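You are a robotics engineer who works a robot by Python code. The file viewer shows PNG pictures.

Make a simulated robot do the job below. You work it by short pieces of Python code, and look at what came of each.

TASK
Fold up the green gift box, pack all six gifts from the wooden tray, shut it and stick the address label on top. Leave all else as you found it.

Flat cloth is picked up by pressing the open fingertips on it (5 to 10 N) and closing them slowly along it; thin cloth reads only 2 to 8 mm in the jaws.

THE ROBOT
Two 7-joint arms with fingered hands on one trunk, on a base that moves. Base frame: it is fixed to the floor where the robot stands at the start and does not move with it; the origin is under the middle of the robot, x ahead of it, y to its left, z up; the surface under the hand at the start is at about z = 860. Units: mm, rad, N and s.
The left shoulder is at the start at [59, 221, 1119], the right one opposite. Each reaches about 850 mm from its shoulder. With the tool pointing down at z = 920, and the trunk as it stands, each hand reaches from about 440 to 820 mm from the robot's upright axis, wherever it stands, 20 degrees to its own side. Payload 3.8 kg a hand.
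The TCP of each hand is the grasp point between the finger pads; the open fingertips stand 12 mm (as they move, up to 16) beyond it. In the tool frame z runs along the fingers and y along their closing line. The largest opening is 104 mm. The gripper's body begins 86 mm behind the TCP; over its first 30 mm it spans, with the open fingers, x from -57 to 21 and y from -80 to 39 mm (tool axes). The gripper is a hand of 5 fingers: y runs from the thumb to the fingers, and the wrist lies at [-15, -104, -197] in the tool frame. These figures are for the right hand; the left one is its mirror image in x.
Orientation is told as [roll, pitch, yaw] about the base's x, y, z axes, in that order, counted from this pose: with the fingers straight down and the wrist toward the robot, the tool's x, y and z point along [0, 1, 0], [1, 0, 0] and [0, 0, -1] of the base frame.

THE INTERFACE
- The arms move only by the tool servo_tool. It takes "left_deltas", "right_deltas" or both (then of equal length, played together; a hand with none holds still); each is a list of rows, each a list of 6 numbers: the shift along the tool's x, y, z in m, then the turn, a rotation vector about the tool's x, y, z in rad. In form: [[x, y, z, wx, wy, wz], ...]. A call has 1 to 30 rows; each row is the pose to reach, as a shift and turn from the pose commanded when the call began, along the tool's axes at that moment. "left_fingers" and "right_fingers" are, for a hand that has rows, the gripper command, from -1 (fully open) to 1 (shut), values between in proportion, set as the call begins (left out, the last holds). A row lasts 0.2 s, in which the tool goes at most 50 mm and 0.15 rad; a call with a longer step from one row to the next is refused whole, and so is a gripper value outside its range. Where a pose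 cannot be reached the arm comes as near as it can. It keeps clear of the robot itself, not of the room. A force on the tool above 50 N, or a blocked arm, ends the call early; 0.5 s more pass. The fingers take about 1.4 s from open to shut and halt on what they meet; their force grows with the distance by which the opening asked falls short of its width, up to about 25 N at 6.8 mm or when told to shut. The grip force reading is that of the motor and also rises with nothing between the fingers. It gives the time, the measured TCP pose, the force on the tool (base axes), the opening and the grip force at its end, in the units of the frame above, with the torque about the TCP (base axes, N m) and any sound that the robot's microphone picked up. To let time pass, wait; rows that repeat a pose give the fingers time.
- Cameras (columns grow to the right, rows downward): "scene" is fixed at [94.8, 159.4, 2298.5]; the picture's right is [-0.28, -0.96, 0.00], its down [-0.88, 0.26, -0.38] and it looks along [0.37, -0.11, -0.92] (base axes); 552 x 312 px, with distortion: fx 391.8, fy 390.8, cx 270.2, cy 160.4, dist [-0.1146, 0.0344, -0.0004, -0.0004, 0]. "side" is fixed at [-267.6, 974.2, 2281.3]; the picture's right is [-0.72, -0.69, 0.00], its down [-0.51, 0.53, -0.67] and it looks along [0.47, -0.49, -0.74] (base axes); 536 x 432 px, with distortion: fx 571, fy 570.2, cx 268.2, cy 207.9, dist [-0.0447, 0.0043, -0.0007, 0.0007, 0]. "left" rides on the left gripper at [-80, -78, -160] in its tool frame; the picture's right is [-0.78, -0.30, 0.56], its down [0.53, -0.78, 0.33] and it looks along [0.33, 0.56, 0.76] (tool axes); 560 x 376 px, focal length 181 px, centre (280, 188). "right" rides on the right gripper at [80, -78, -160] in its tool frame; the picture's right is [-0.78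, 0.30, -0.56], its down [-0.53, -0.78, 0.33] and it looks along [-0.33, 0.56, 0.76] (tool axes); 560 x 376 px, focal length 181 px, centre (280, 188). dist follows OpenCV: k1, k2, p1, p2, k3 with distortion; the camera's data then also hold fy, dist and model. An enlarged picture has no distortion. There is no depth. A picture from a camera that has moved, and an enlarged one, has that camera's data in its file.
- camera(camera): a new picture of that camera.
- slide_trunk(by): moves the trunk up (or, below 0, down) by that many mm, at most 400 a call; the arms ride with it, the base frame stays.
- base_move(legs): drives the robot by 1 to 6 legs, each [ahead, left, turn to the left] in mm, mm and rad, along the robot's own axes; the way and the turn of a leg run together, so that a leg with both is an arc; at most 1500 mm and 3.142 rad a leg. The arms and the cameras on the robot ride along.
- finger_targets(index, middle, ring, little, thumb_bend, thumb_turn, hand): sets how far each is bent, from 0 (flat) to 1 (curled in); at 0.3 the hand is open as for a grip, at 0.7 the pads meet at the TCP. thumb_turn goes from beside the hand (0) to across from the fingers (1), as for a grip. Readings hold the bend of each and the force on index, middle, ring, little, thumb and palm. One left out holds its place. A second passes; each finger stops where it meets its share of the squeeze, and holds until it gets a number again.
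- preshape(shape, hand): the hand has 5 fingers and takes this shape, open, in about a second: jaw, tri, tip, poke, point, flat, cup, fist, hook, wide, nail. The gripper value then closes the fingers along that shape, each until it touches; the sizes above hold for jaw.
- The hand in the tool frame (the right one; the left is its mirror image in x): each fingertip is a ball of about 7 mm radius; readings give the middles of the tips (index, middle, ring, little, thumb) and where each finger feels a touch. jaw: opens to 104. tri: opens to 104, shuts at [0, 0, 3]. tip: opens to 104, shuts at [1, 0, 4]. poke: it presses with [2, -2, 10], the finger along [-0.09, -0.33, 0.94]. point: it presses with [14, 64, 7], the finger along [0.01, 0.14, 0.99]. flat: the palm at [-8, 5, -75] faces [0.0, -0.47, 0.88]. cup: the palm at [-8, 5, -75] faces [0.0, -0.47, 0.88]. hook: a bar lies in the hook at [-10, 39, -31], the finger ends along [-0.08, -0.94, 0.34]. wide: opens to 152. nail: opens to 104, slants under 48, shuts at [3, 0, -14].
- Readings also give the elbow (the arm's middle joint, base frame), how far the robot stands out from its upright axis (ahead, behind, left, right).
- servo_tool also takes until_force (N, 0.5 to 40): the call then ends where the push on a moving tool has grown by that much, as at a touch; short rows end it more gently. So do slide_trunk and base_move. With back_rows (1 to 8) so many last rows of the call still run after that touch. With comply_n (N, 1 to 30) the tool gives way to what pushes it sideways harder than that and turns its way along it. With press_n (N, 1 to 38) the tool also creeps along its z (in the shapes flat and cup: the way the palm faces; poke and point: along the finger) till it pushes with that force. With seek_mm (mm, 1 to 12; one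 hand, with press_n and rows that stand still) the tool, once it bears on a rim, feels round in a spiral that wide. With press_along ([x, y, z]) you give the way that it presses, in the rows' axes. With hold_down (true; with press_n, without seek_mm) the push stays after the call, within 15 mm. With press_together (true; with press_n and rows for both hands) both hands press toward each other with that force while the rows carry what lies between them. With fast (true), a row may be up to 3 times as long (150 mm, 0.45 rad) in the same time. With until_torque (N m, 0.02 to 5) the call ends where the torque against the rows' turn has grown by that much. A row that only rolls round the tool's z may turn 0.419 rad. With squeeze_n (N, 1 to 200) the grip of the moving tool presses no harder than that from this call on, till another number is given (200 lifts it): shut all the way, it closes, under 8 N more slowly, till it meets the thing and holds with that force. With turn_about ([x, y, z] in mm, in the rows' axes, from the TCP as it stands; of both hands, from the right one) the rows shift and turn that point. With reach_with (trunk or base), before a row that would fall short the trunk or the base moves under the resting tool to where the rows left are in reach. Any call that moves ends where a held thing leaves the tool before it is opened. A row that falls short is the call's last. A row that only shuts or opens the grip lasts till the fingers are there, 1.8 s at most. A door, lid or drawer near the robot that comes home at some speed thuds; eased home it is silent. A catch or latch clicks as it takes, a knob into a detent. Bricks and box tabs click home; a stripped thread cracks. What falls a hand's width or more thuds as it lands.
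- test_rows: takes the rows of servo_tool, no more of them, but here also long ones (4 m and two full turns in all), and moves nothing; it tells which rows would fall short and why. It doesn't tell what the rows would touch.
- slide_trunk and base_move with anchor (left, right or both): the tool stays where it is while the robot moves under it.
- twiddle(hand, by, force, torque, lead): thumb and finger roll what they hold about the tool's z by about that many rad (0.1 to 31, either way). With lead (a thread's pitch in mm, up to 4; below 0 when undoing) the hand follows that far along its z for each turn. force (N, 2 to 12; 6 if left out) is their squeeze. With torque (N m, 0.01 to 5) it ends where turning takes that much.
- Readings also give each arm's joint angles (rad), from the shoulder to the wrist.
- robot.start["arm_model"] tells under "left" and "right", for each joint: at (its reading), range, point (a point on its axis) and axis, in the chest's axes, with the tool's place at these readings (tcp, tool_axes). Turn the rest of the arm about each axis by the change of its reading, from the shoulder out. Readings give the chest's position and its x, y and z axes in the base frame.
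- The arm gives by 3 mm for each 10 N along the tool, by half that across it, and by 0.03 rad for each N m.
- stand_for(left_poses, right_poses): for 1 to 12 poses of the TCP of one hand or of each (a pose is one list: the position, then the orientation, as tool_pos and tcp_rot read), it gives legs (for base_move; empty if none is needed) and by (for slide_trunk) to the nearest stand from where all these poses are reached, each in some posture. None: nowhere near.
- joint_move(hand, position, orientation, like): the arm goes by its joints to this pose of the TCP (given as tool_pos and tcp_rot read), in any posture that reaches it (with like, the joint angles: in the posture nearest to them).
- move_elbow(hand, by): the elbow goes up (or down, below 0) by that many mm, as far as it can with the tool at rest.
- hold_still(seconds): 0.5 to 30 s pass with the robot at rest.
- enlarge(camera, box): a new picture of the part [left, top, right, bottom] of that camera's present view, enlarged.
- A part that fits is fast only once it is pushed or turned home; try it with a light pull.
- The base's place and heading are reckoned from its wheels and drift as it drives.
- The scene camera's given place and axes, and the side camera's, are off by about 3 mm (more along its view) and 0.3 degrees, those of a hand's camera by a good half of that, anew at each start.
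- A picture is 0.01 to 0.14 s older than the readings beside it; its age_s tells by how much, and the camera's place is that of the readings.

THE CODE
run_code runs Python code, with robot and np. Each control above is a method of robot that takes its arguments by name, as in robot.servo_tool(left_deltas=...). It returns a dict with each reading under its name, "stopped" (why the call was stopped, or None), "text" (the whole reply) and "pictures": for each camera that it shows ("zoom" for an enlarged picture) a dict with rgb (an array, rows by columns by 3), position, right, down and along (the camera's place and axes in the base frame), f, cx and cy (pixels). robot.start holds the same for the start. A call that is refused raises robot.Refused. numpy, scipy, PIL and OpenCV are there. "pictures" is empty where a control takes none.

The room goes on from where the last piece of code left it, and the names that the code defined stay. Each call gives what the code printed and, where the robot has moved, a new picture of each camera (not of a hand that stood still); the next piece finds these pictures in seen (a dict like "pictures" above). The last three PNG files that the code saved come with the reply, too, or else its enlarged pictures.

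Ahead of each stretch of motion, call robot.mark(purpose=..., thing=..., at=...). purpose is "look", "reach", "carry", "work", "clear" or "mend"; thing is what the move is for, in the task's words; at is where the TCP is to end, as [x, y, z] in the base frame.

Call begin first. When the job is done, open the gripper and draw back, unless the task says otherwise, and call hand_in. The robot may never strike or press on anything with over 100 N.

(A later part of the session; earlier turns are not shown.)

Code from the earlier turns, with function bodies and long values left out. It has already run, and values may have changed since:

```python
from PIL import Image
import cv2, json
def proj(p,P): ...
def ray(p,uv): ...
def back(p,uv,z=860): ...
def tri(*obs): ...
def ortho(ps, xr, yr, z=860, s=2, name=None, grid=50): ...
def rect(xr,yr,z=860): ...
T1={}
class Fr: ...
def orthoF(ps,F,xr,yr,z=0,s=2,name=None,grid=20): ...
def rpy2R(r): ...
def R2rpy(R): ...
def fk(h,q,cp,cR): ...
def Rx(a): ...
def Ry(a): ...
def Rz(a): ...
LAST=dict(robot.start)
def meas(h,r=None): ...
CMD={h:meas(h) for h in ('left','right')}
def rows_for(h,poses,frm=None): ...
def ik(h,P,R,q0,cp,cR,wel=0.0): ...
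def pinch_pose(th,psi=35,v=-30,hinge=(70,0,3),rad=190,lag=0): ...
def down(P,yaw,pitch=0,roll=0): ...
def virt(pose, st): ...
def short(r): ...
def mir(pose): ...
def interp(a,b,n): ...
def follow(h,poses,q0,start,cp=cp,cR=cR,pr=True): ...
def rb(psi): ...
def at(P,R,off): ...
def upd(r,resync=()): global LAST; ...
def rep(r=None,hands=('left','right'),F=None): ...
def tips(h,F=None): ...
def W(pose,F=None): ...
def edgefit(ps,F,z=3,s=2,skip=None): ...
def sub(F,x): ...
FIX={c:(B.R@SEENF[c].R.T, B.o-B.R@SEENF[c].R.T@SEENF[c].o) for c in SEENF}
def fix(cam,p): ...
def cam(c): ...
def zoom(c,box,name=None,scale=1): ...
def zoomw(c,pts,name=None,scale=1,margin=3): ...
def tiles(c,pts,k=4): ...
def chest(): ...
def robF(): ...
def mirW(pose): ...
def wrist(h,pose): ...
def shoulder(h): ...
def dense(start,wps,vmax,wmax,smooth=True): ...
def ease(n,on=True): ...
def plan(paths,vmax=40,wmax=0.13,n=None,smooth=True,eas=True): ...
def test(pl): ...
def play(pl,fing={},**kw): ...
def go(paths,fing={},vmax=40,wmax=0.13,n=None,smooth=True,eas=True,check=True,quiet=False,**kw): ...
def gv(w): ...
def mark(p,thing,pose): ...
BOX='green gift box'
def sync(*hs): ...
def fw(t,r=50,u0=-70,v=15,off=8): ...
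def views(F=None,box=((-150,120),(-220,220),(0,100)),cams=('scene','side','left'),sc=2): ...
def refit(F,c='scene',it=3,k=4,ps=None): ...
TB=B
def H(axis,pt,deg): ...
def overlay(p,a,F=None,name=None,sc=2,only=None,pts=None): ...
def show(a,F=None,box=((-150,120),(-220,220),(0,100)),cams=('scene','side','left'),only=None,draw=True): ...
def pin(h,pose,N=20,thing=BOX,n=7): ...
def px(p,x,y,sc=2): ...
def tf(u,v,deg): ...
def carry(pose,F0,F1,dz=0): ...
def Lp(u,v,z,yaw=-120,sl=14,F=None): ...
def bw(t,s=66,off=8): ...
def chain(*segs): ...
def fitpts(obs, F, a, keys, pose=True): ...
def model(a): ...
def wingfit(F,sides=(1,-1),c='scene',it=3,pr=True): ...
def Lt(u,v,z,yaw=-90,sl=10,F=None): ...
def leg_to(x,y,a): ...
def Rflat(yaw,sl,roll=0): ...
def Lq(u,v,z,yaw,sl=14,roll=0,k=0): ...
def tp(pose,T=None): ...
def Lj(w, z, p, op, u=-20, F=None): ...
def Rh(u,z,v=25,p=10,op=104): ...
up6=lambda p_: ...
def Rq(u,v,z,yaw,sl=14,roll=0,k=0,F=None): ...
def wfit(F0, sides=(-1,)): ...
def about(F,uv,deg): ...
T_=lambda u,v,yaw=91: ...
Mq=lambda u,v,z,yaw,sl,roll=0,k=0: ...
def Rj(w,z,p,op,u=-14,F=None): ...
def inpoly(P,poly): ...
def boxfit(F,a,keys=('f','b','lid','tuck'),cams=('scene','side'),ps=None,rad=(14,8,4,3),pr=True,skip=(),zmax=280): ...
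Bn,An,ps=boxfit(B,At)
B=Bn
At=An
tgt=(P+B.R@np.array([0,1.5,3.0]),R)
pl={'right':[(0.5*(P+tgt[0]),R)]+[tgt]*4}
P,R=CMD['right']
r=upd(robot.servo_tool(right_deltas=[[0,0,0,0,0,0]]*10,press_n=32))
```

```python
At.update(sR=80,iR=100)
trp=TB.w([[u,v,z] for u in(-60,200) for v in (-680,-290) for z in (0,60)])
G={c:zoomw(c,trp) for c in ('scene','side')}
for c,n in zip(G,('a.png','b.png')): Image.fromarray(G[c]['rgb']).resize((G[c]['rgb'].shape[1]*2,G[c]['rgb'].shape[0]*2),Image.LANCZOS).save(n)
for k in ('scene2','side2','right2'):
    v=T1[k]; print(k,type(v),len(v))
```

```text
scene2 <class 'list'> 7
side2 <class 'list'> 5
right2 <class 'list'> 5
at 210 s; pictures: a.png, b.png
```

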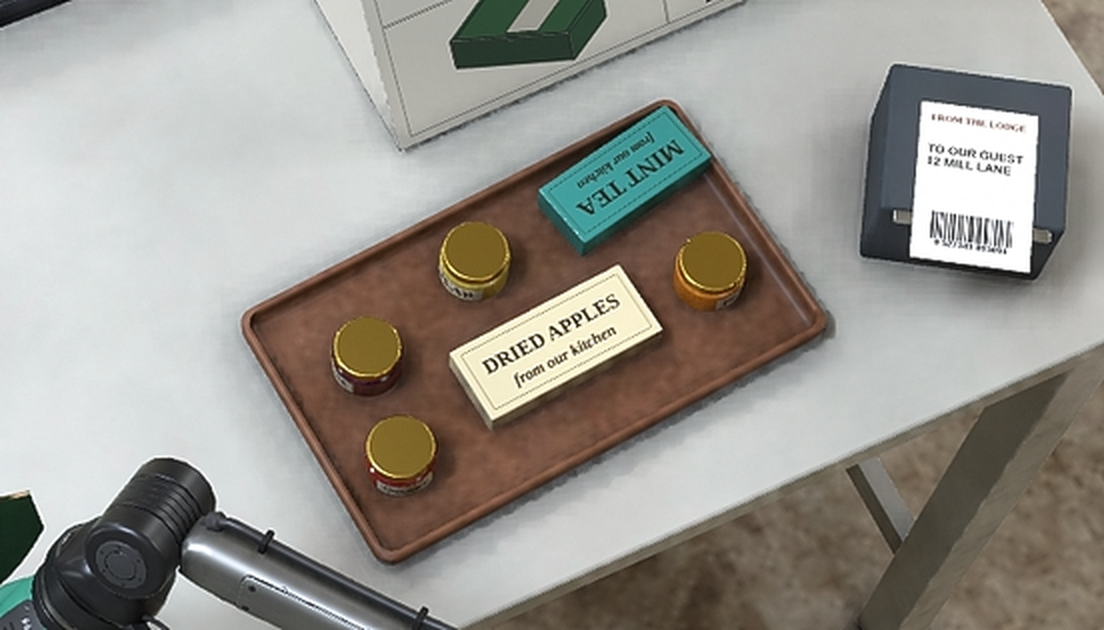

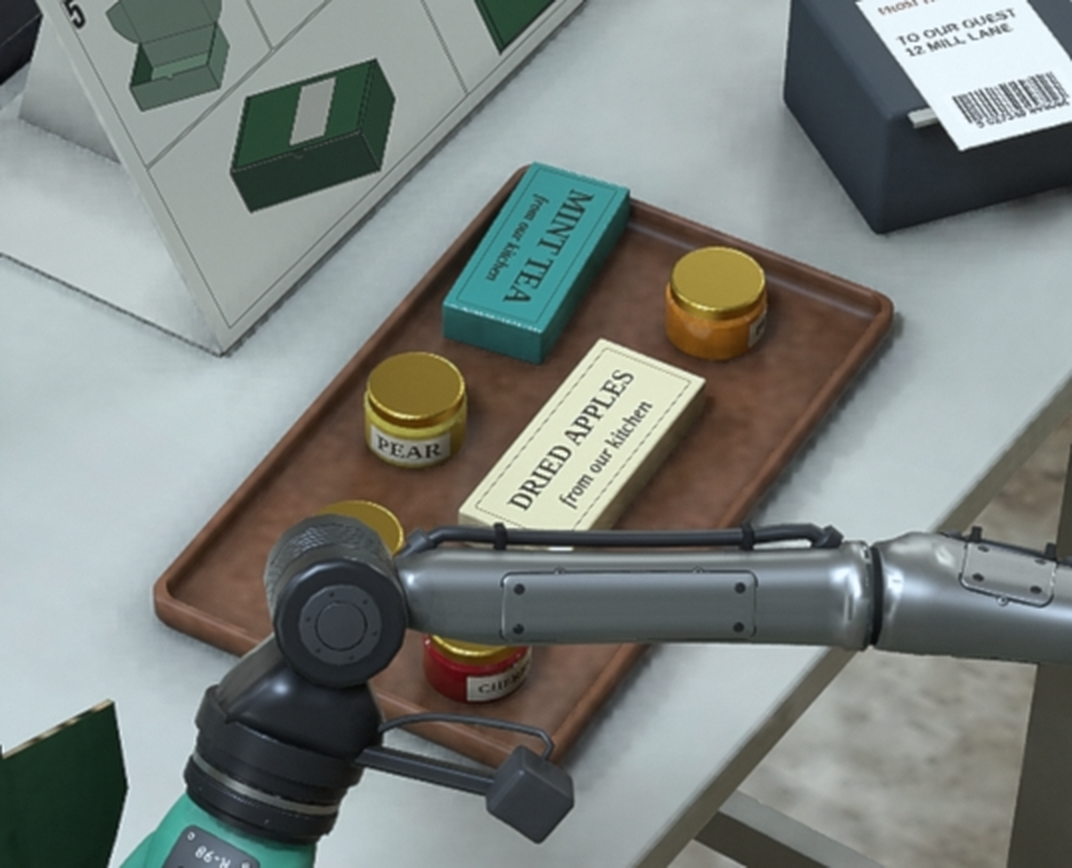

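```python
sc,sd=G['scene'],G['side']
def T2(a,b): 
    X,e=tri(px(sc,*a),px(sd,*b)); return TB.l(X).round(1),e
pts=dict(pear=((475,251),(416,387)),orange=((713,260),(718,281)),
 mint_a=((539,190),(444,303)),mint_b=((582,243),(540,334)),mint_c=((710,155),(629,188)),mint_d=((666,107),(535,163)),mint_bb=((580,254),(540,364)),
 app_c=((619,265),(602,340)),app_d=((663,328),(705,381)),app_a=((450,354),(460,514)),
 tray_bl=((245,320),(158,596)),tray_fr=((824,322),(890,305)),
 lab_fl=((910,257),(960,149)),disp_bl=((893,66),(0,0)),card=((402,150),(222,354)))
for k,(a,b) in pts.items(): print(k,*T2(a,b))
for k,a in dict(plum=(368,346),cherry=(403,446),pear=(475,251),orange=(713,260)).items():
    print(k,[TB.l(back(sc,np.array(a)/2,860+z)).round(1) for z in (44,48)])
print('dia',np.linalg.norm(back(sc,np.array([335,346])/2,906)-back(sc,np.array([401,346])/2,906)))
```

```text
pear [ 125.1 -457.4   34.7] [0.3 0.3]
orange [  56.  -598.9   32.2] [0.2 0.2]
mint_a [ 153.1 -518.1   25.8] [0.1 0.1]
mint_b [ 105.6 -527.2   25.5] [0.1 0.1]
mint_c [ 130.2 -635.7   25. ] [0.2 0.2]
mint_d [ 176.8 -625.7   23.5] [0.2 0.2]
mint_bb [ 106.3 -528.1    6.1] [0.7 0.7]
app_c [  82.2 -543.4   22.4] [0.1 0.1]
app_d [  29.7 -549.9   20.8] [0.1 0.1]
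app_a [  69.2 -413.7   22.2] [0.1 0.1]
tray_bl [ 150.4 -301.7   14.2] [0.1 0.1]
tray_fr [  -6.3 -652.3   11.2] [0.3 0.3]
lab_fl [  -8.4 -701.4   72.7] [0.9 0.9]
disp_bl [ 253.1 -624.8   96.4] [190. 190.]
card [ 232.1 -452.6   -0.5] [0.2 0.2]
plum [array([  87.5, -363.2,   44. ]), array([  85.8, -362.5,   48. ])]
cherry [array([  14.8, -355.2,   44. ]), array([  13.4, -354.6,   48. ])]
pear [array([ 121.3, -455.1,   44. ]), array([ 119.5, -454.1,   48. ])]
orange [array([  51.6, -594.8,   44. ]), array([  50.1, -593.4,   48. ])]
dia 42.55978339063206
at 210 s; pictures: none, as the robot has not moved
```

```python
ts=tiles('scene',TB.w(rect((-60,300),(-860,-290),20)),5)
orthoF(ts,TB,(-60,280),(-700,-280),z=13,s=2.4,name='a.png',grid=20)
def bk(p,xy,z): return TB.l(back(p,np.array(xy)/2,860+z))
A4=np.array([bk(sc,xy,22) for xy in ((450,354),(492,417),(663,328),(619,265))]); M4=np.array([bk(sc,xy,25) for xy in ((539,190),(582,243),(710,155),(666,107))])
def rectfit(Q):
    c=Q.mean(0); e=(Q[0]+Q[1]-Q[2]-Q[3])/2; w=(Q[0]+Q[3]-Q[1]-Q[2])/2
    return c.round(1),np.linalg.norm(e).round(1),np.linalg.norm(w).round(1),round(np.degrees(np.arctan2(-e[0],e[1])),1)
print(rectfit(A4),rectfit(M4))
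JAR={k:bk(sc,a,34) for k,a in dict(plum=(368,346),cherry=(403,446),pear=(475,251),orange=(713,260)).items()}; print({k:v.round(1) for k,v in JAR.items()})
print([bk(sc,xy,13).round(0) for xy in ((245,320),(387,560),(824,322),(668,103))], bk(sc,(402,150),1),bk(sc,(740,2),1))
pm=zoomw('scene',TB.w(rect((100,200),(-660,-500),20)),'b.png',2)
pm2=zoomw('side',TB.w(rect((100,200),(-660,-500),20)),'c.png',2)
```

```text
(array([  49.7, -481.7,   22. ]), np.float64(130.3), np.float64(52.8), np.float64(5.4)) (array([ 141.4, -576.6,   25. ]), np.float64(110.1), np.float64(47.6), np.float64(12.3))
{'plum': array([  91.6, -364.9,   34. ]), 'cherry': array([  18.4, -356.9,   34. ]), 'pear': array([ 125.7, -457.5,   34. ]), 'orange': array([  55.5, -598.2,   34. ])}
[array([ 151., -302.,   13.]), array([ -41., -319.,   13.]), array([  -7., -652.,   13.]), array([ 184., -632.,   13.])] [ 231.13748499 -452.27403534    1.        ] [ 242.01779844 -720.05097395    1.        ]
at 210 s; pictures: a.png, b.png, c.png
```

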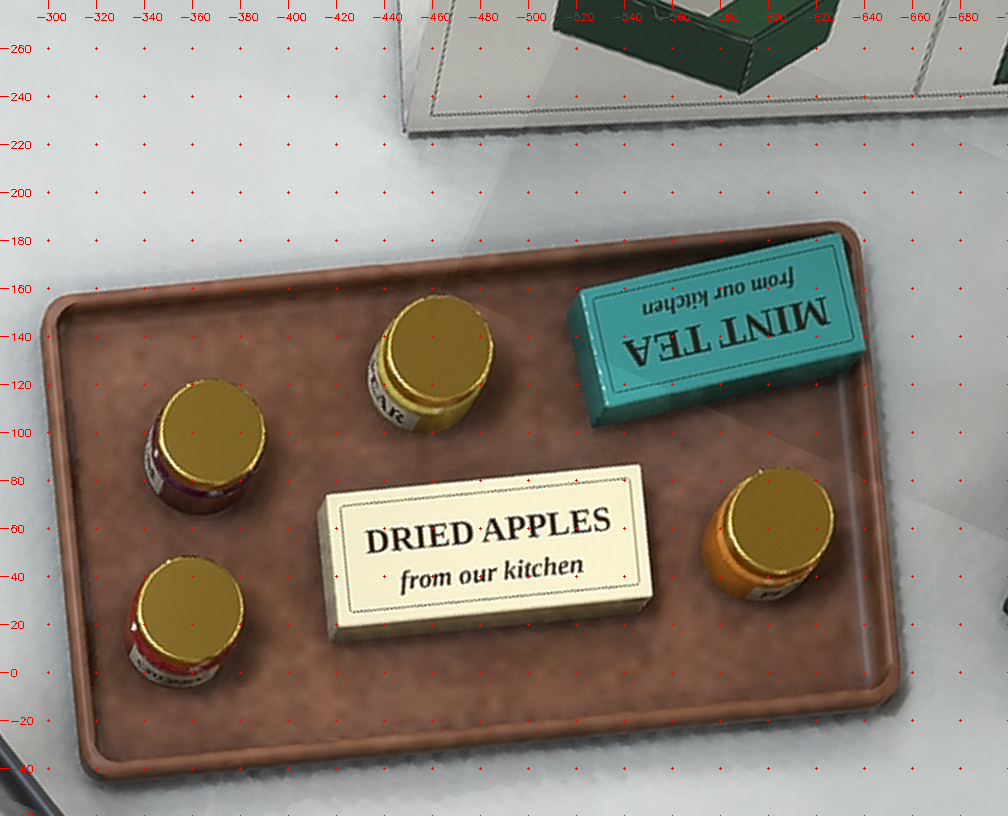

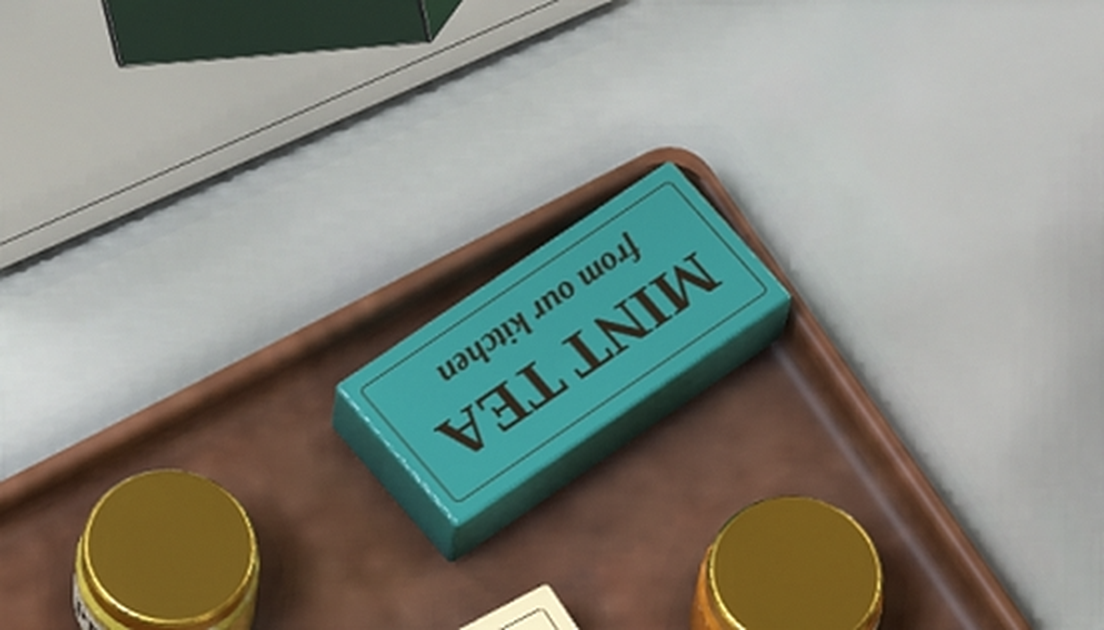

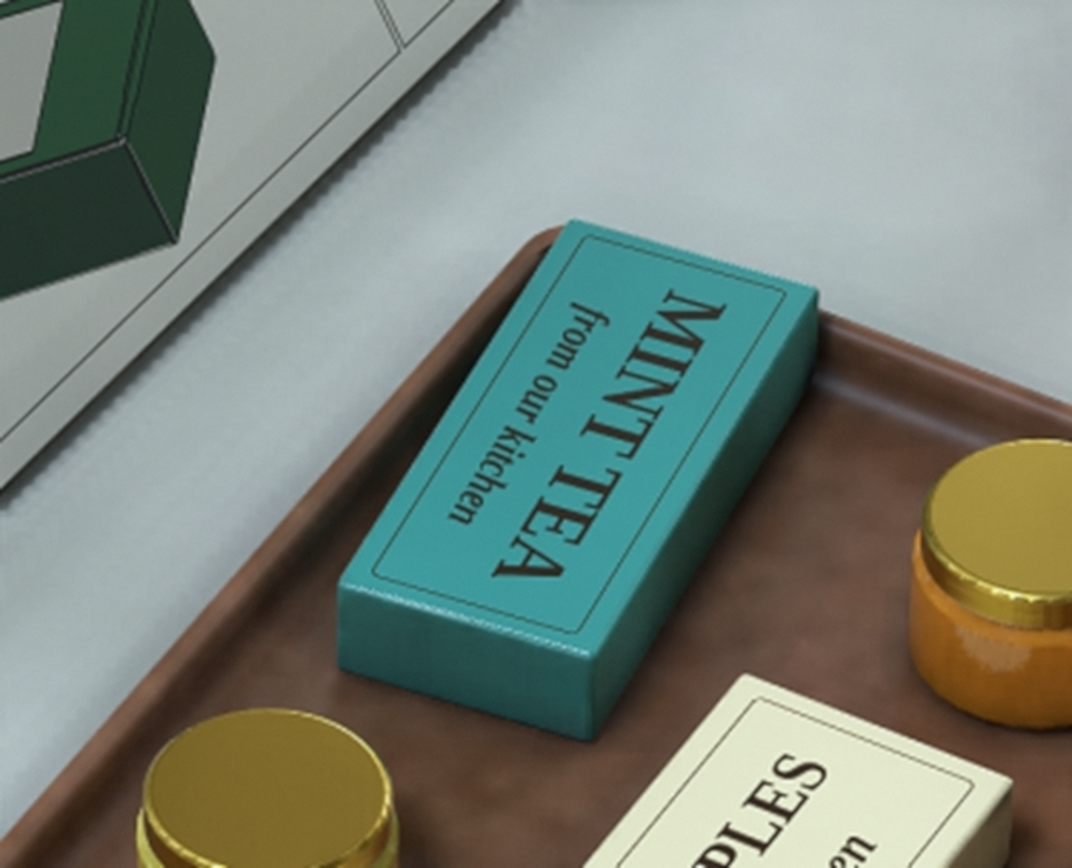

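```python
sync('left','right'); PR,RR=CMD['right']
Lw=[W(down((2,133,70+13),-93,-3),B),W(down((0,150,105+13),-92,0),B),W(down((5,300,125+13),-90,12),B)]
R1=(PR+B.R@[0,-2.0,16.5],RR)
pl=plan({'left':Lw},vmax=40); n=len(pl['left'])
pl['right']=[(PR+(R1[0]-PR)*min(1,(i+1)/3),RR) for i in range(n)]
assert test(pl)
mark('clear',BOX,Lw[-1])
r=play(pl); rep(r); sync('left','right')
Bn,An,ps=boxfit(B,At); B=Bn; At=An
Bt=tf(10,-115,0); Rf=robF()
o=B.l([*Rf.o[:2],860]); tg=Bt.w(o); leg=leg_to(tg[0],tg[1],Rf.a+Bt.a-B.a); print(leg,TB.l(tg))
```

```text
t=213.0 stopped=None | left joints allow a turn about the tool's z of: [0.349, -4.363] | right joints allow a turn about the tool's z of: [3.84, -1.92]
  left box [  9.9 295.5 129.8] err [ 4.9 -4.5 -8.2] 3.2 F [0.5 0.6 0.5] w 98.4 ff [0.1, 0.0, 0.1, 0.0, 0.0, 0.0] q [ 1.18  1.   -0.52  1.24  1.92 -1.83 -1.23]
  right box [   3.7 -135.5   33.9] err [  2.3   2.8 -15.5] 0.8 F [ 1.  -0.7  3.3] w 8.3 ff [14.5, 5.3, 0.1, 1.7, 21.5, 0.1] q [ 1.55  0.66 -1.37  1.42  1.94 -1.24 -0.99]
boxfit [-59.7  63.4   0. ] 1.58 {'f': 82.1, 'b': 86.6, 'lid': -0.3, 'tuck': -2.1} 322 0.57
[78.11758724863249, -159.5026877893227, -0.027657916510285013] [-521.3602928  -136.62452188    0.        ]
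at 213 s; pictures: scene, left, side, 967_zoom.png, 969_zoom.png
```

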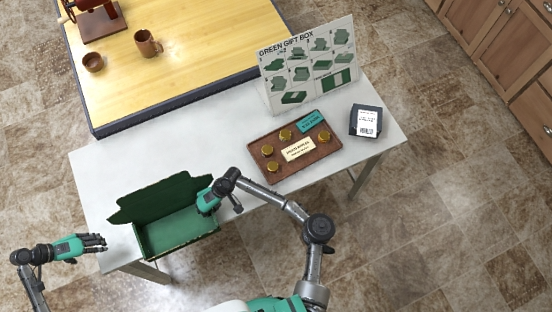

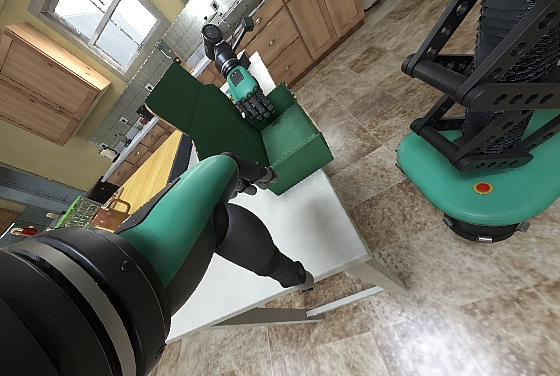

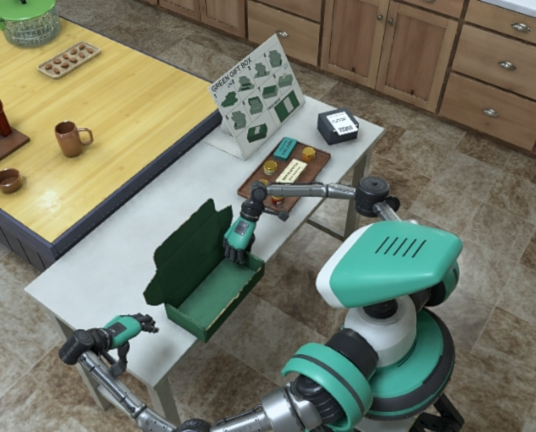

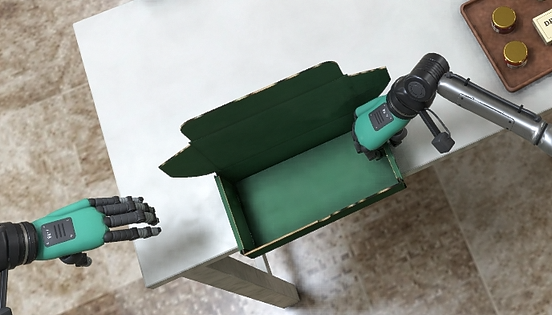

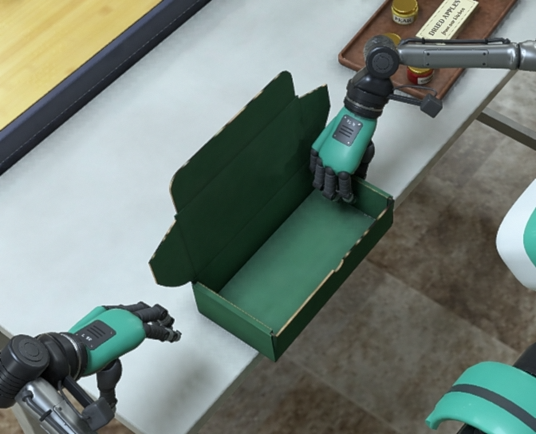

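```python
mark('carry',BOX,carry(CMD['right'],B,Bt))
r=upd(robot.base_move(legs=[leg])); sync('left','right'); rep(r,F=Bt); print(TB.l([*LAST['robot x, y, heading'][:2],860]),LAST['robot x, y, heading'])
Bn,An,ps=boxfit(Bt,At); Bn,An,ps=boxfit(Bn,An,ps=ps)
for p,n in zip(ps,('a.png','b.png')): overlay(p,An,Bn,n)
overlay(cam('right'),An,Bn,'c.png');
print(Bn.l(meas('right')[0]))
```

```text
t=215.2 stopped=None
  left box [  4.9 298.4 128.4] err [0. 0. 0.] 0.0 F [-0.3 -0.4  0.2] w 98.4 ff [0.0, 0.0, 0.0, 0.0, 0.0, 0.0] q [ 1.18  1.   -0.52  1.24  1.92 -1.83 -1.23]
  right box [   1.6 -132.5   34.5] err [0. 0. 0.] 0.0 F [2.1 0.8 6.1] w 8.3 ff [17.4, 4.1, 0.1, 0.1, 21.7, 0.0] q [ 1.54  0.66 -1.37  1.42  1.94 -1.24 -0.99]
[-521.21233544 -136.00954438    0.        ] [64.9, 136.7, 0.064]
boxfit [  16.1 -111.8    0. ] -3.7 {'f': 88.4, 'b': 85.9, 'lid': 0.3, 'tuck': -2.3} 292 0.6
boxfit [  16.1 -111.8    0. ] -3.7 {'f': 88.4, 'b': 85.9, 'lid': 0.3, 'tuck': -2.3} 293 0.62
[   4.36404166 -135.69963344   34.5       ]
at 215 s; pictures: scene, right, left, side, a.png, b.png, c.png
```

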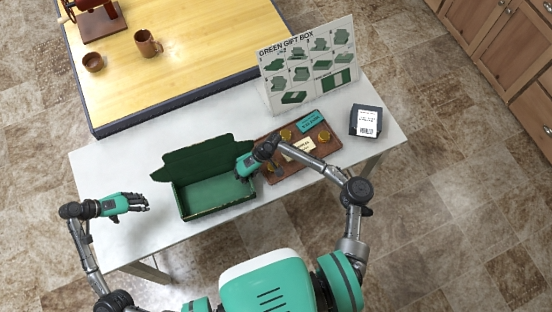

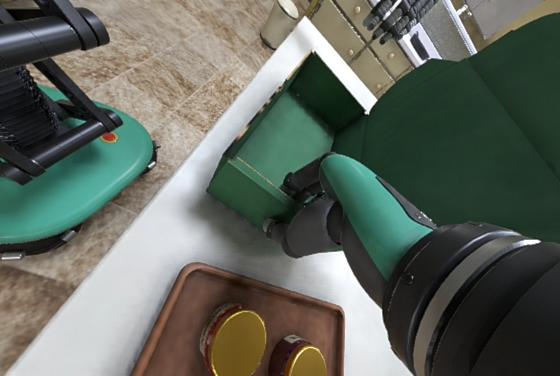

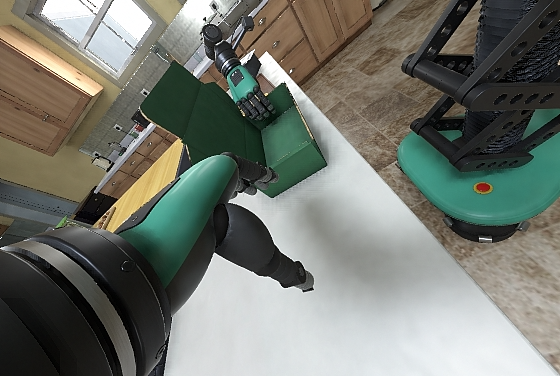

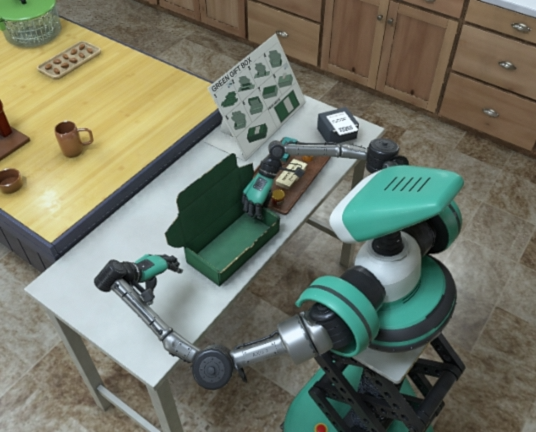

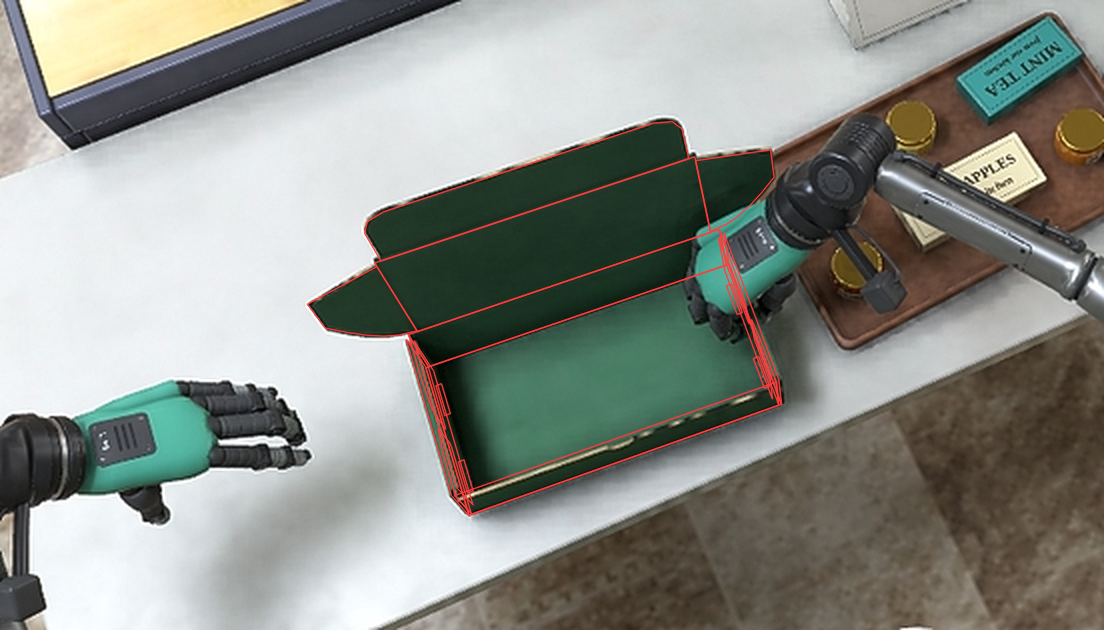

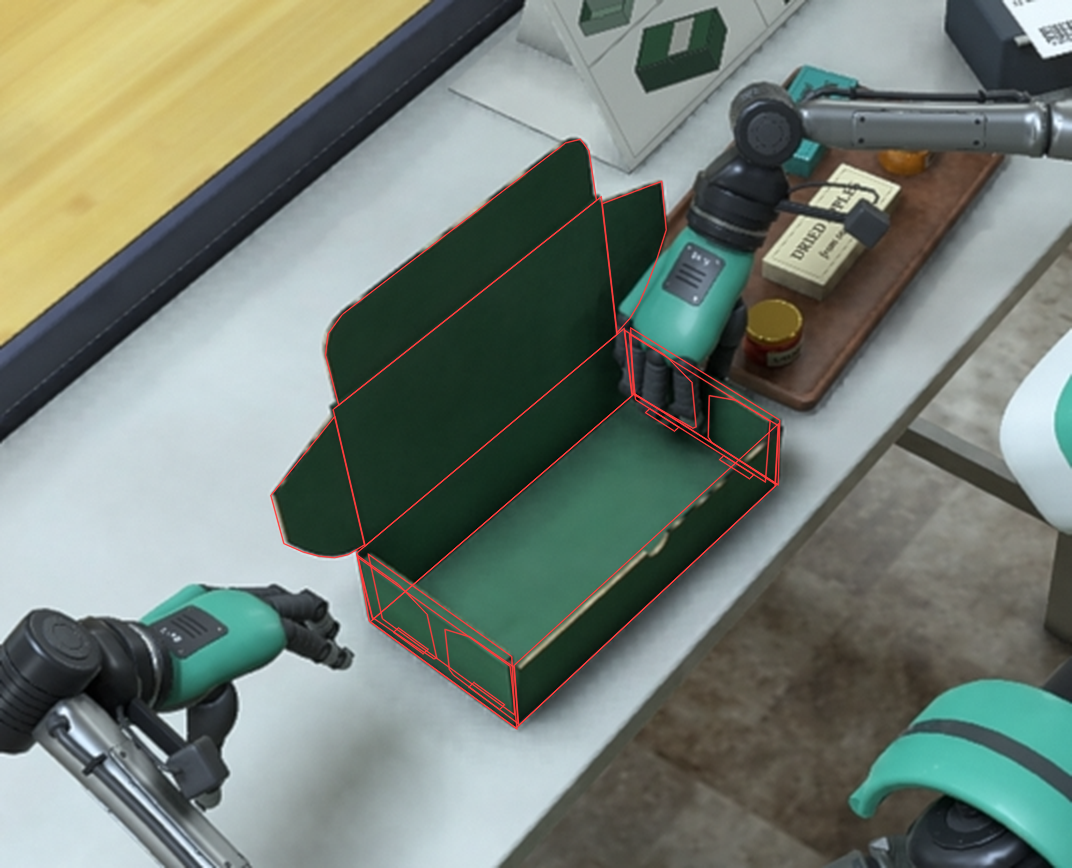

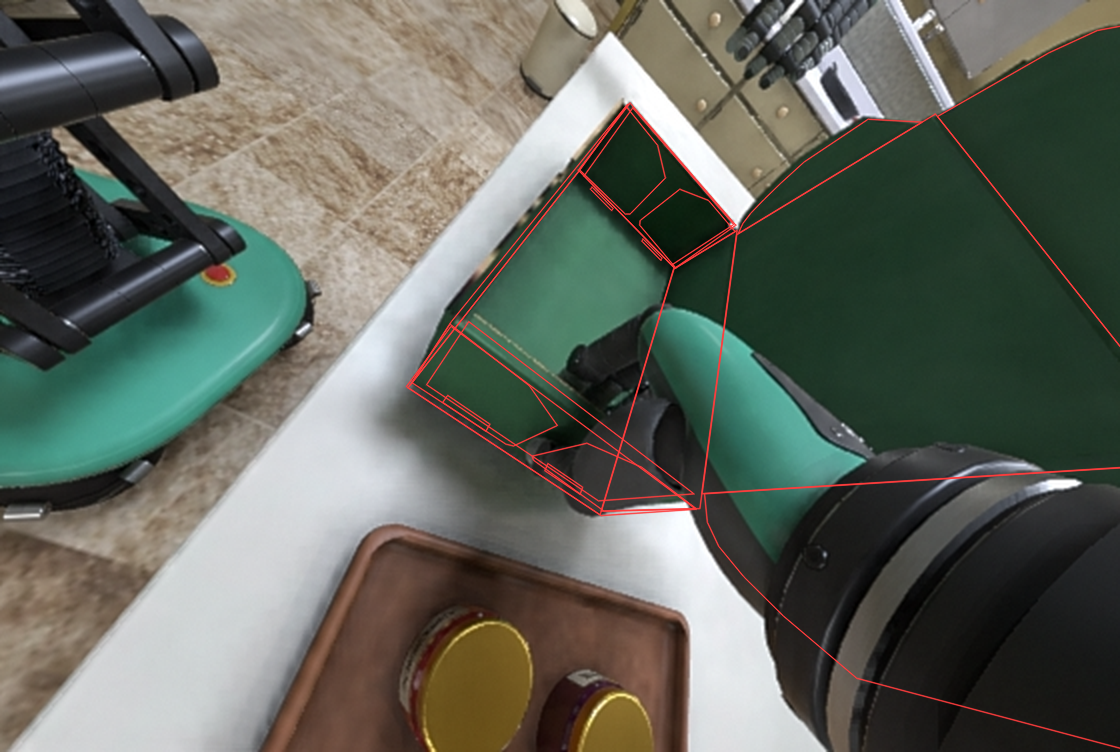

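```python
At=dict(An,f=83); B,At,ps=boxfit(Bn,At,keys=('b','lid','tuck'),ps=ps); B2=B
pr_=zoom('right',[130,250,360,376])
im=np.array(Image.fromarray(pr_['rgb']).resize((pr_['rgb'].shape[1]*2,pr_['rgb'].shape[0]*2),Image.LANCZOS))
def circ(c,r=21.5,n=40): t=np.linspace(0,2*np.pi,n); return np.array(c)+np.c_[r*np.cos(t),r*np.sin(t),0*t]
def poly(im,p,X,col=(255,0,0),closed=True): cv2.polylines(im,[np.round((proj(p,X)*2-0.5)*8).astype(np.int32)],closed,col,1,cv2.LINE_AA,3)
for k in ('cherry','plum'): poly(im,pr_,TB.w(circ(JAR[k])))
poly(im,pr_,TB.w([[151,-302,13],[-41,-319,13],[-7,-652,13]]),closed=False)
Image.fromarray(im).save('a.png')
```

```text
boxfit [  16.4 -111.8    0. ] -3.63 {'b': 86.1, 'lid': 0.2, 'tuck': -2.2} 299 0.61
at 215 s; pictures: a.png
```

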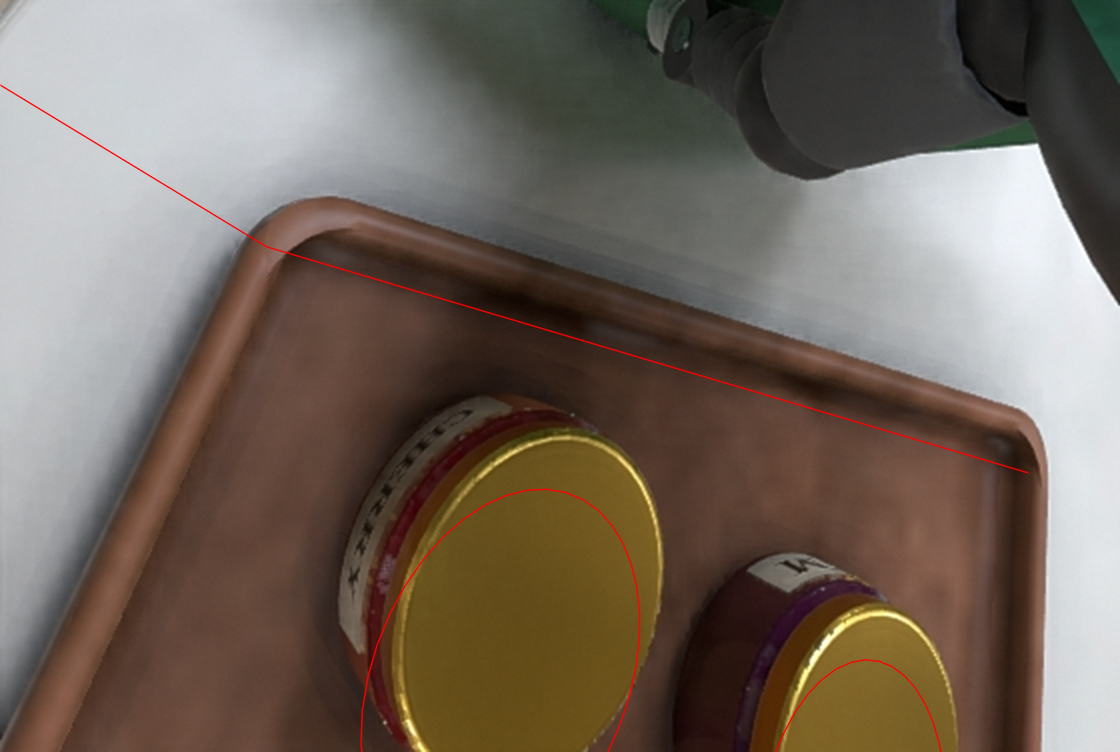

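```python
def circfit(p,pix,z):
    Q=np.array([bk(p,xy,z) for xy in pix])[:,:2]
    s=np.linalg.lstsq(np.c_[2*Q,np.ones(len(Q))],(Q**2).sum(1),rcond=None)[0]; return s[:2].round(1),round(np.sqrt(s[2]+s[0]**2+s[1]**2),1)
for z in (30,34,38):
    print(z,circfit(pr_,[(560,431),(628,462),(659,560),(640,665),(588,742),(405,720),(398,640),(430,540),(490,460)],z),circfit(pr_,[(868,605),(925,640),(954,735),(783,740),(812,650)],z))
print([bk(pr_,xy,13).round(1) for xy in ((290,208),(1035,420),(700,310),(100,570))])
print(TB.l(pr_['position']))
# fresh fixed views
G2={c:zoomw(c,TB.w([[u,v,z] for u in(-60,200) for v in (-480,-240) for z in (0,60)])) for c in ('scene','side')}
for c,n in zip(G2,('a.png','b.png')):
    p=G2[c]; im=np.array(Image.fromarray(p['rgb']).resize((p['rgb'].shape[1]*2,p['rgb'].shape[0]*2),Image.LANCZOS))
    for k in JAR: poly(im,p,TB.w(circ(JAR[k])))
    poly(im,p,TB.w(A4)); 
    P,R=meas('right')
    for uv in proj(p,np.array(LAST['right_fingertips'])@R.T+P)*2: cv2.circle(im,(int(uv[0]),int(uv[1])),3,(255,255,0),-1)
    uv=proj(p,P+R@[80,-78,-160])*2; cv2.circle(im,(int(uv[0]),int(uv[1])),3,(255,255,0),-1)
    Image.fromarray(im).save(n)
```

```text
30 (array([  21.3, -349.3]), np.float64(21.9)) (array([  96.1, -356.7]), np.float64(21.0))
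34 (array([  19.2, -348.7]), np.float64(21.4)) (array([  92.2, -355.9]), np.float64(20.5))
38 (array([  17. , -348.2]), np.float64(20.9)) (array([  88.2, -355.2]), np.float64(20.0))
[array([ -40.8, -312.4,   13. ]), array([ 151.5, -290.2,   13. ]), array([  44.9, -299.8,   13. ]), array([ -38.5, -362.9,   13. ])]
[ -66.45380311 -325.42125804  194.3       ]
at 215 s; pictures: a.png, b.png
```

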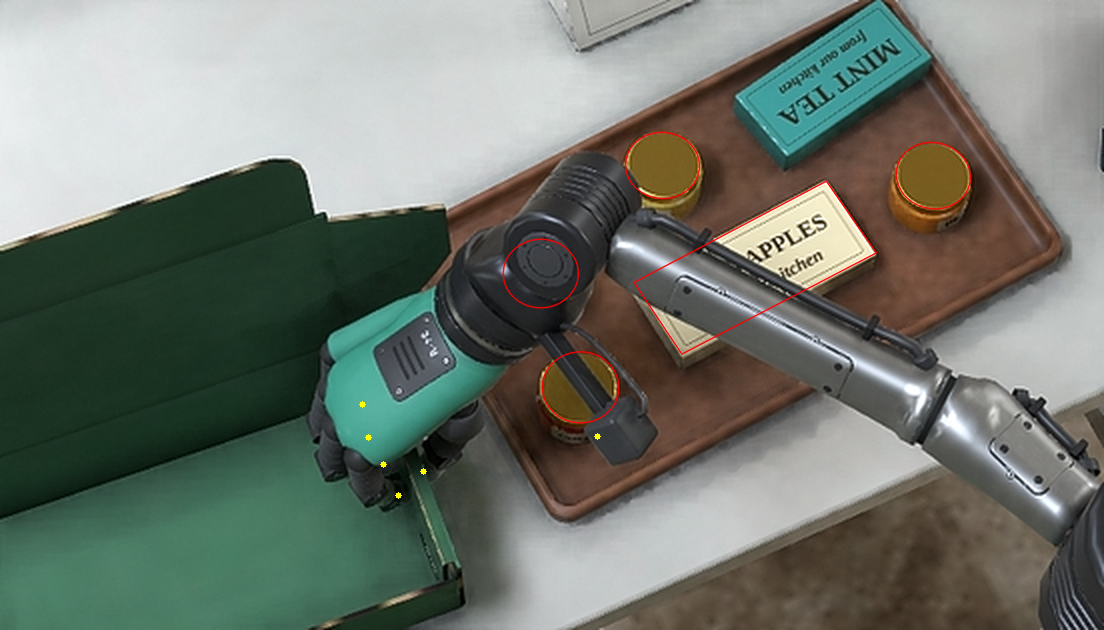

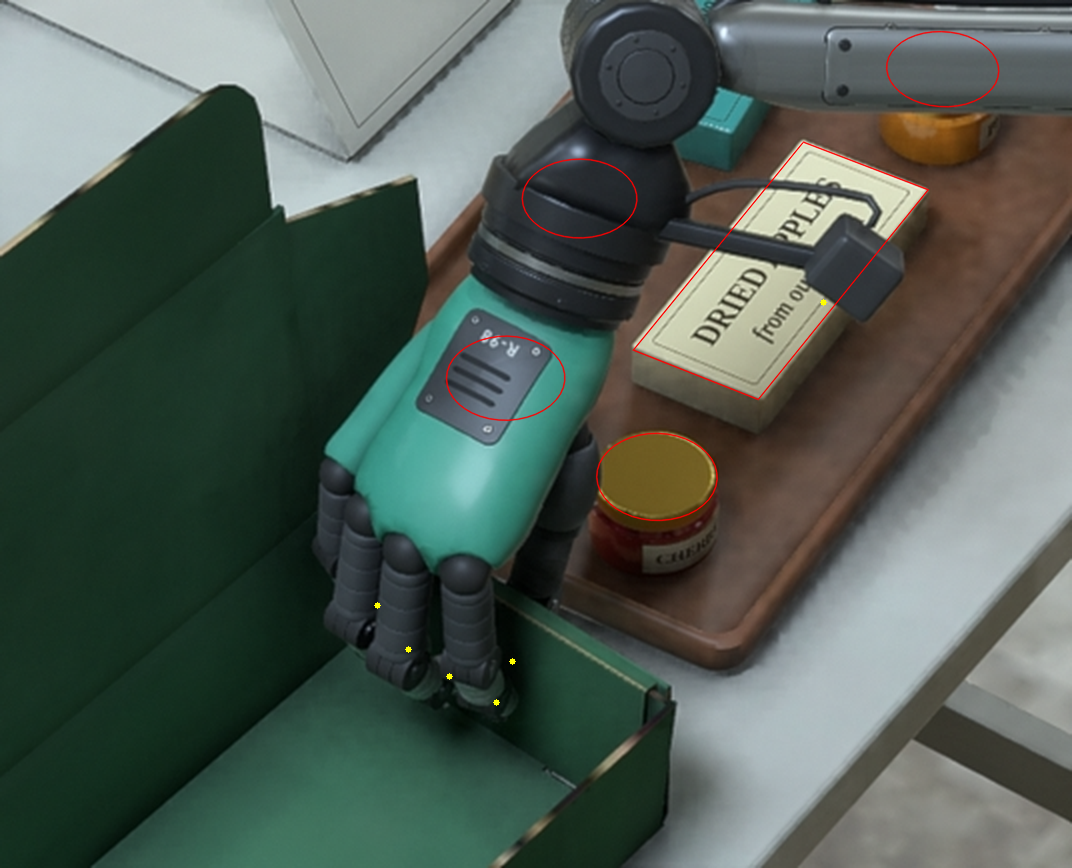

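```python
pf=cam('right'); im=overlay(pf,At,B)
for k in ('cherry','plum'): poly(im,pf,TB.w(circ(JAR[k])),(0,255,255))
poly(im,pf,TB.w([[151,-302,13],[-41,-319,13],[-20,-520,13]]),(0,255,255),False)
poly(im,pf,TB.w([[-103,300,1.8],[-103,-300,1.8]]),(0,255,255),False)
Image.fromarray(im).save('a.png')
print({k:(np.round(v,3) if k!='rgb' else v.shape) for k,v in pf.items() if k in('position','right','down','along','f','cx','cy','rgb')})
print({k:(np.round(v,3) if k!='rgb' else v.shape) for k,v in pr_.items() if k in('position','right','down','along','f','cx','cy','rgb')})
pq=zoomw('right',B.w(rect((-80,20),(-160,-120),0)+rect((-80,20),(-160,-120),80))); overlay(pq,At,B,'b.png')
print(FIX)
```

```text
{'position': array([ 541.3,   11.3, 1054.3]), 'right': array([0.727, 0.405, 0.555]), 'down': array([ 0.641, -0.69 , -0.336]), 'along': array([ 0.247,  0.6  , -0.761]), 'f': np.float64(181.1), 'cx': np.float64(280.0), 'cy': np.float64(188.0), 'rgb': (376, 560, 3)}
{'position': array([ 541.3,   11.3, 1054.3]), 'right': array([0.727, 0.405, 0.555]), 'down': array([ 0.641, -0.69 , -0.336]), 'along': array([ 0.247,  0.6  , -0.761]), 'f': np.float64(440.8), 'cx': np.float64(365.2), 'cy': np.float64(-81.7), 'rgb': (376, 560, 3)}
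{'scene': (array([[ 0.99998596, -0.00529998,  0.        ],
       [ 0.00529998,  0.99998596,  0.        ],
       [ 0.        ,  0.        ,  1.        ]]), array([-0.48128597, -0.16563858,  0.        ])), 'side': (array([[ 0.99998848, -0.00479998,  0.        ],
       [ 0.00479998,  0.99998848,  0.        ],
       [ 0.        ,  0.        ,  1.        ]]), array([ 4.63360745, -3.09423007,  0.        ]))}
at 215 s; pictures: a.png, b.png
```

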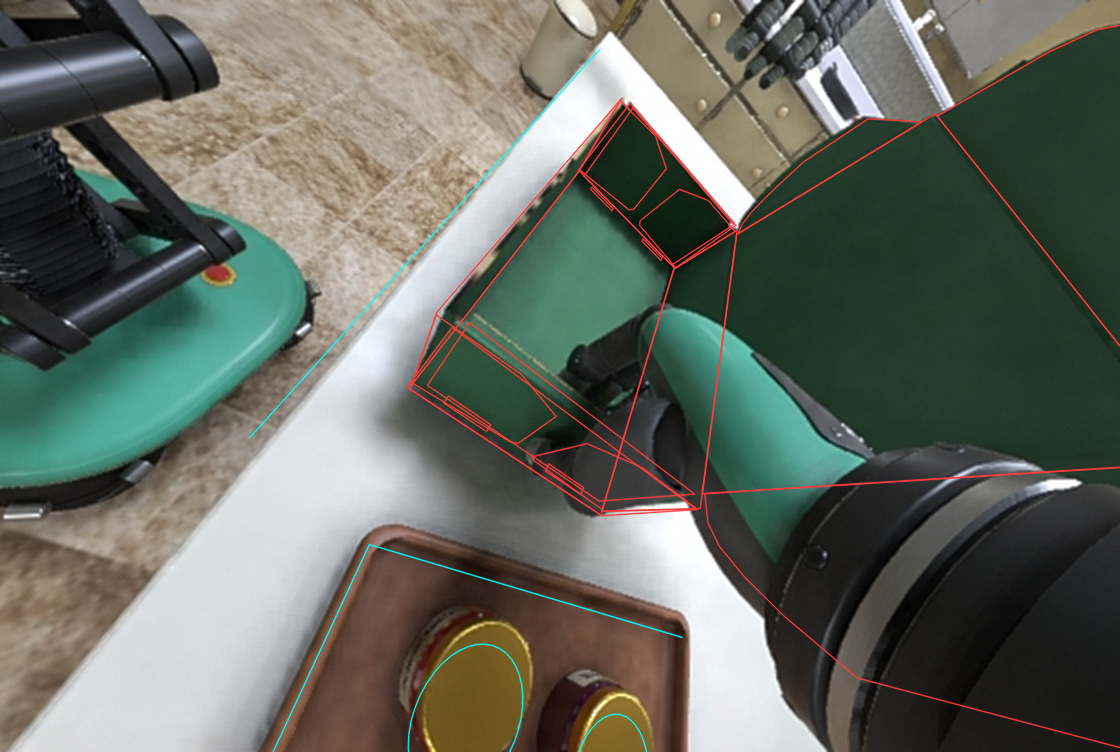

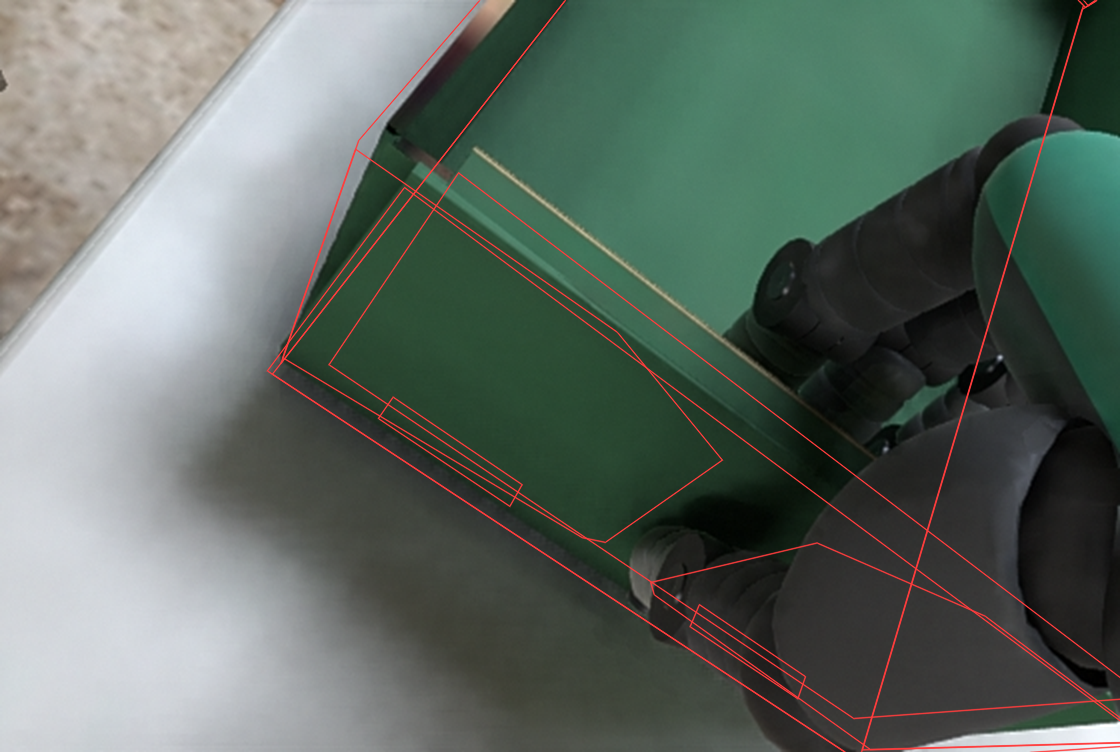

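```python
def TD(u,v,z,yaw=0,p=0,F=None): return W(down((u,v,z),yaw,p),F or TB)
cA,_,_,yA=rectfit(A4); cM,_,_,yM=rectfit(M4)
def along(c,yaw,dv): return c[:2]+dv*np.array([-np.sin(np.radians(yaw)),np.cos(np.radians(yaw))])
gA=along(cA,yA,-4)
sync('right'); P,R=CMD['right']
path=[(P+[0,0,28],R),TD(4,-252,92,86),TD(-15,-312,108,60),TD(12,-425,92,20),TD(*gA,62,yA)]
pl=plan({'right':path},vmax=42); pl['right']=[(P+[0,0,3],R)]*2+pl['right']; assert test(pl)
mark('reach','dried apples',path[-1])
r=play(pl,{'right':gv(74)}); rep(r,('right',),TB); sync('right')
def tray_overlay(p,name,items=None):
    im=np.array(Image.fromarray(p['rgb']).resize((p['rgb'].shape[1]*2,p['rgb'].shape[0]*2),Image.LANCZOS))
    for k in JAR: poly(im,p,TB.w(circ(JAR[k])))
    poly(im,p,TB.w(A4)); poly(im,p,TB.w(M4)); Image.fromarray(im).save(name); return p
pr_=tray_overlay(zoomw('right',TB.w(rect((0,170),(-620,-340),22))),'a.png')
Bn,An,ps=boxfit(B,At,keys=('b','lid','tuck'))
```

```text
t=219.3 stopped=None | right joints allow a turn about the tool's z of: [2.618, -1.745]
  right box [  50.5 -485.9   62.7] err [ 0.4 -0.3  0.7] 0.3 F [ 0.2 -0.7 -1.1] w 71.9 ff [0.1, 0.1, 0.0, 0.0, 0.0, 0.0] q [ 1.63  1.18 -1.44  1.71  1.28 -1.01  0.42]
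boxfit [  13.3 -112.4    0. ] -1.77 {'b': 86.6, 'lid': -0.6, 'tuck': -1.9} 316 0.62
at 219 s; pictures: scene, right, side, a.png
```

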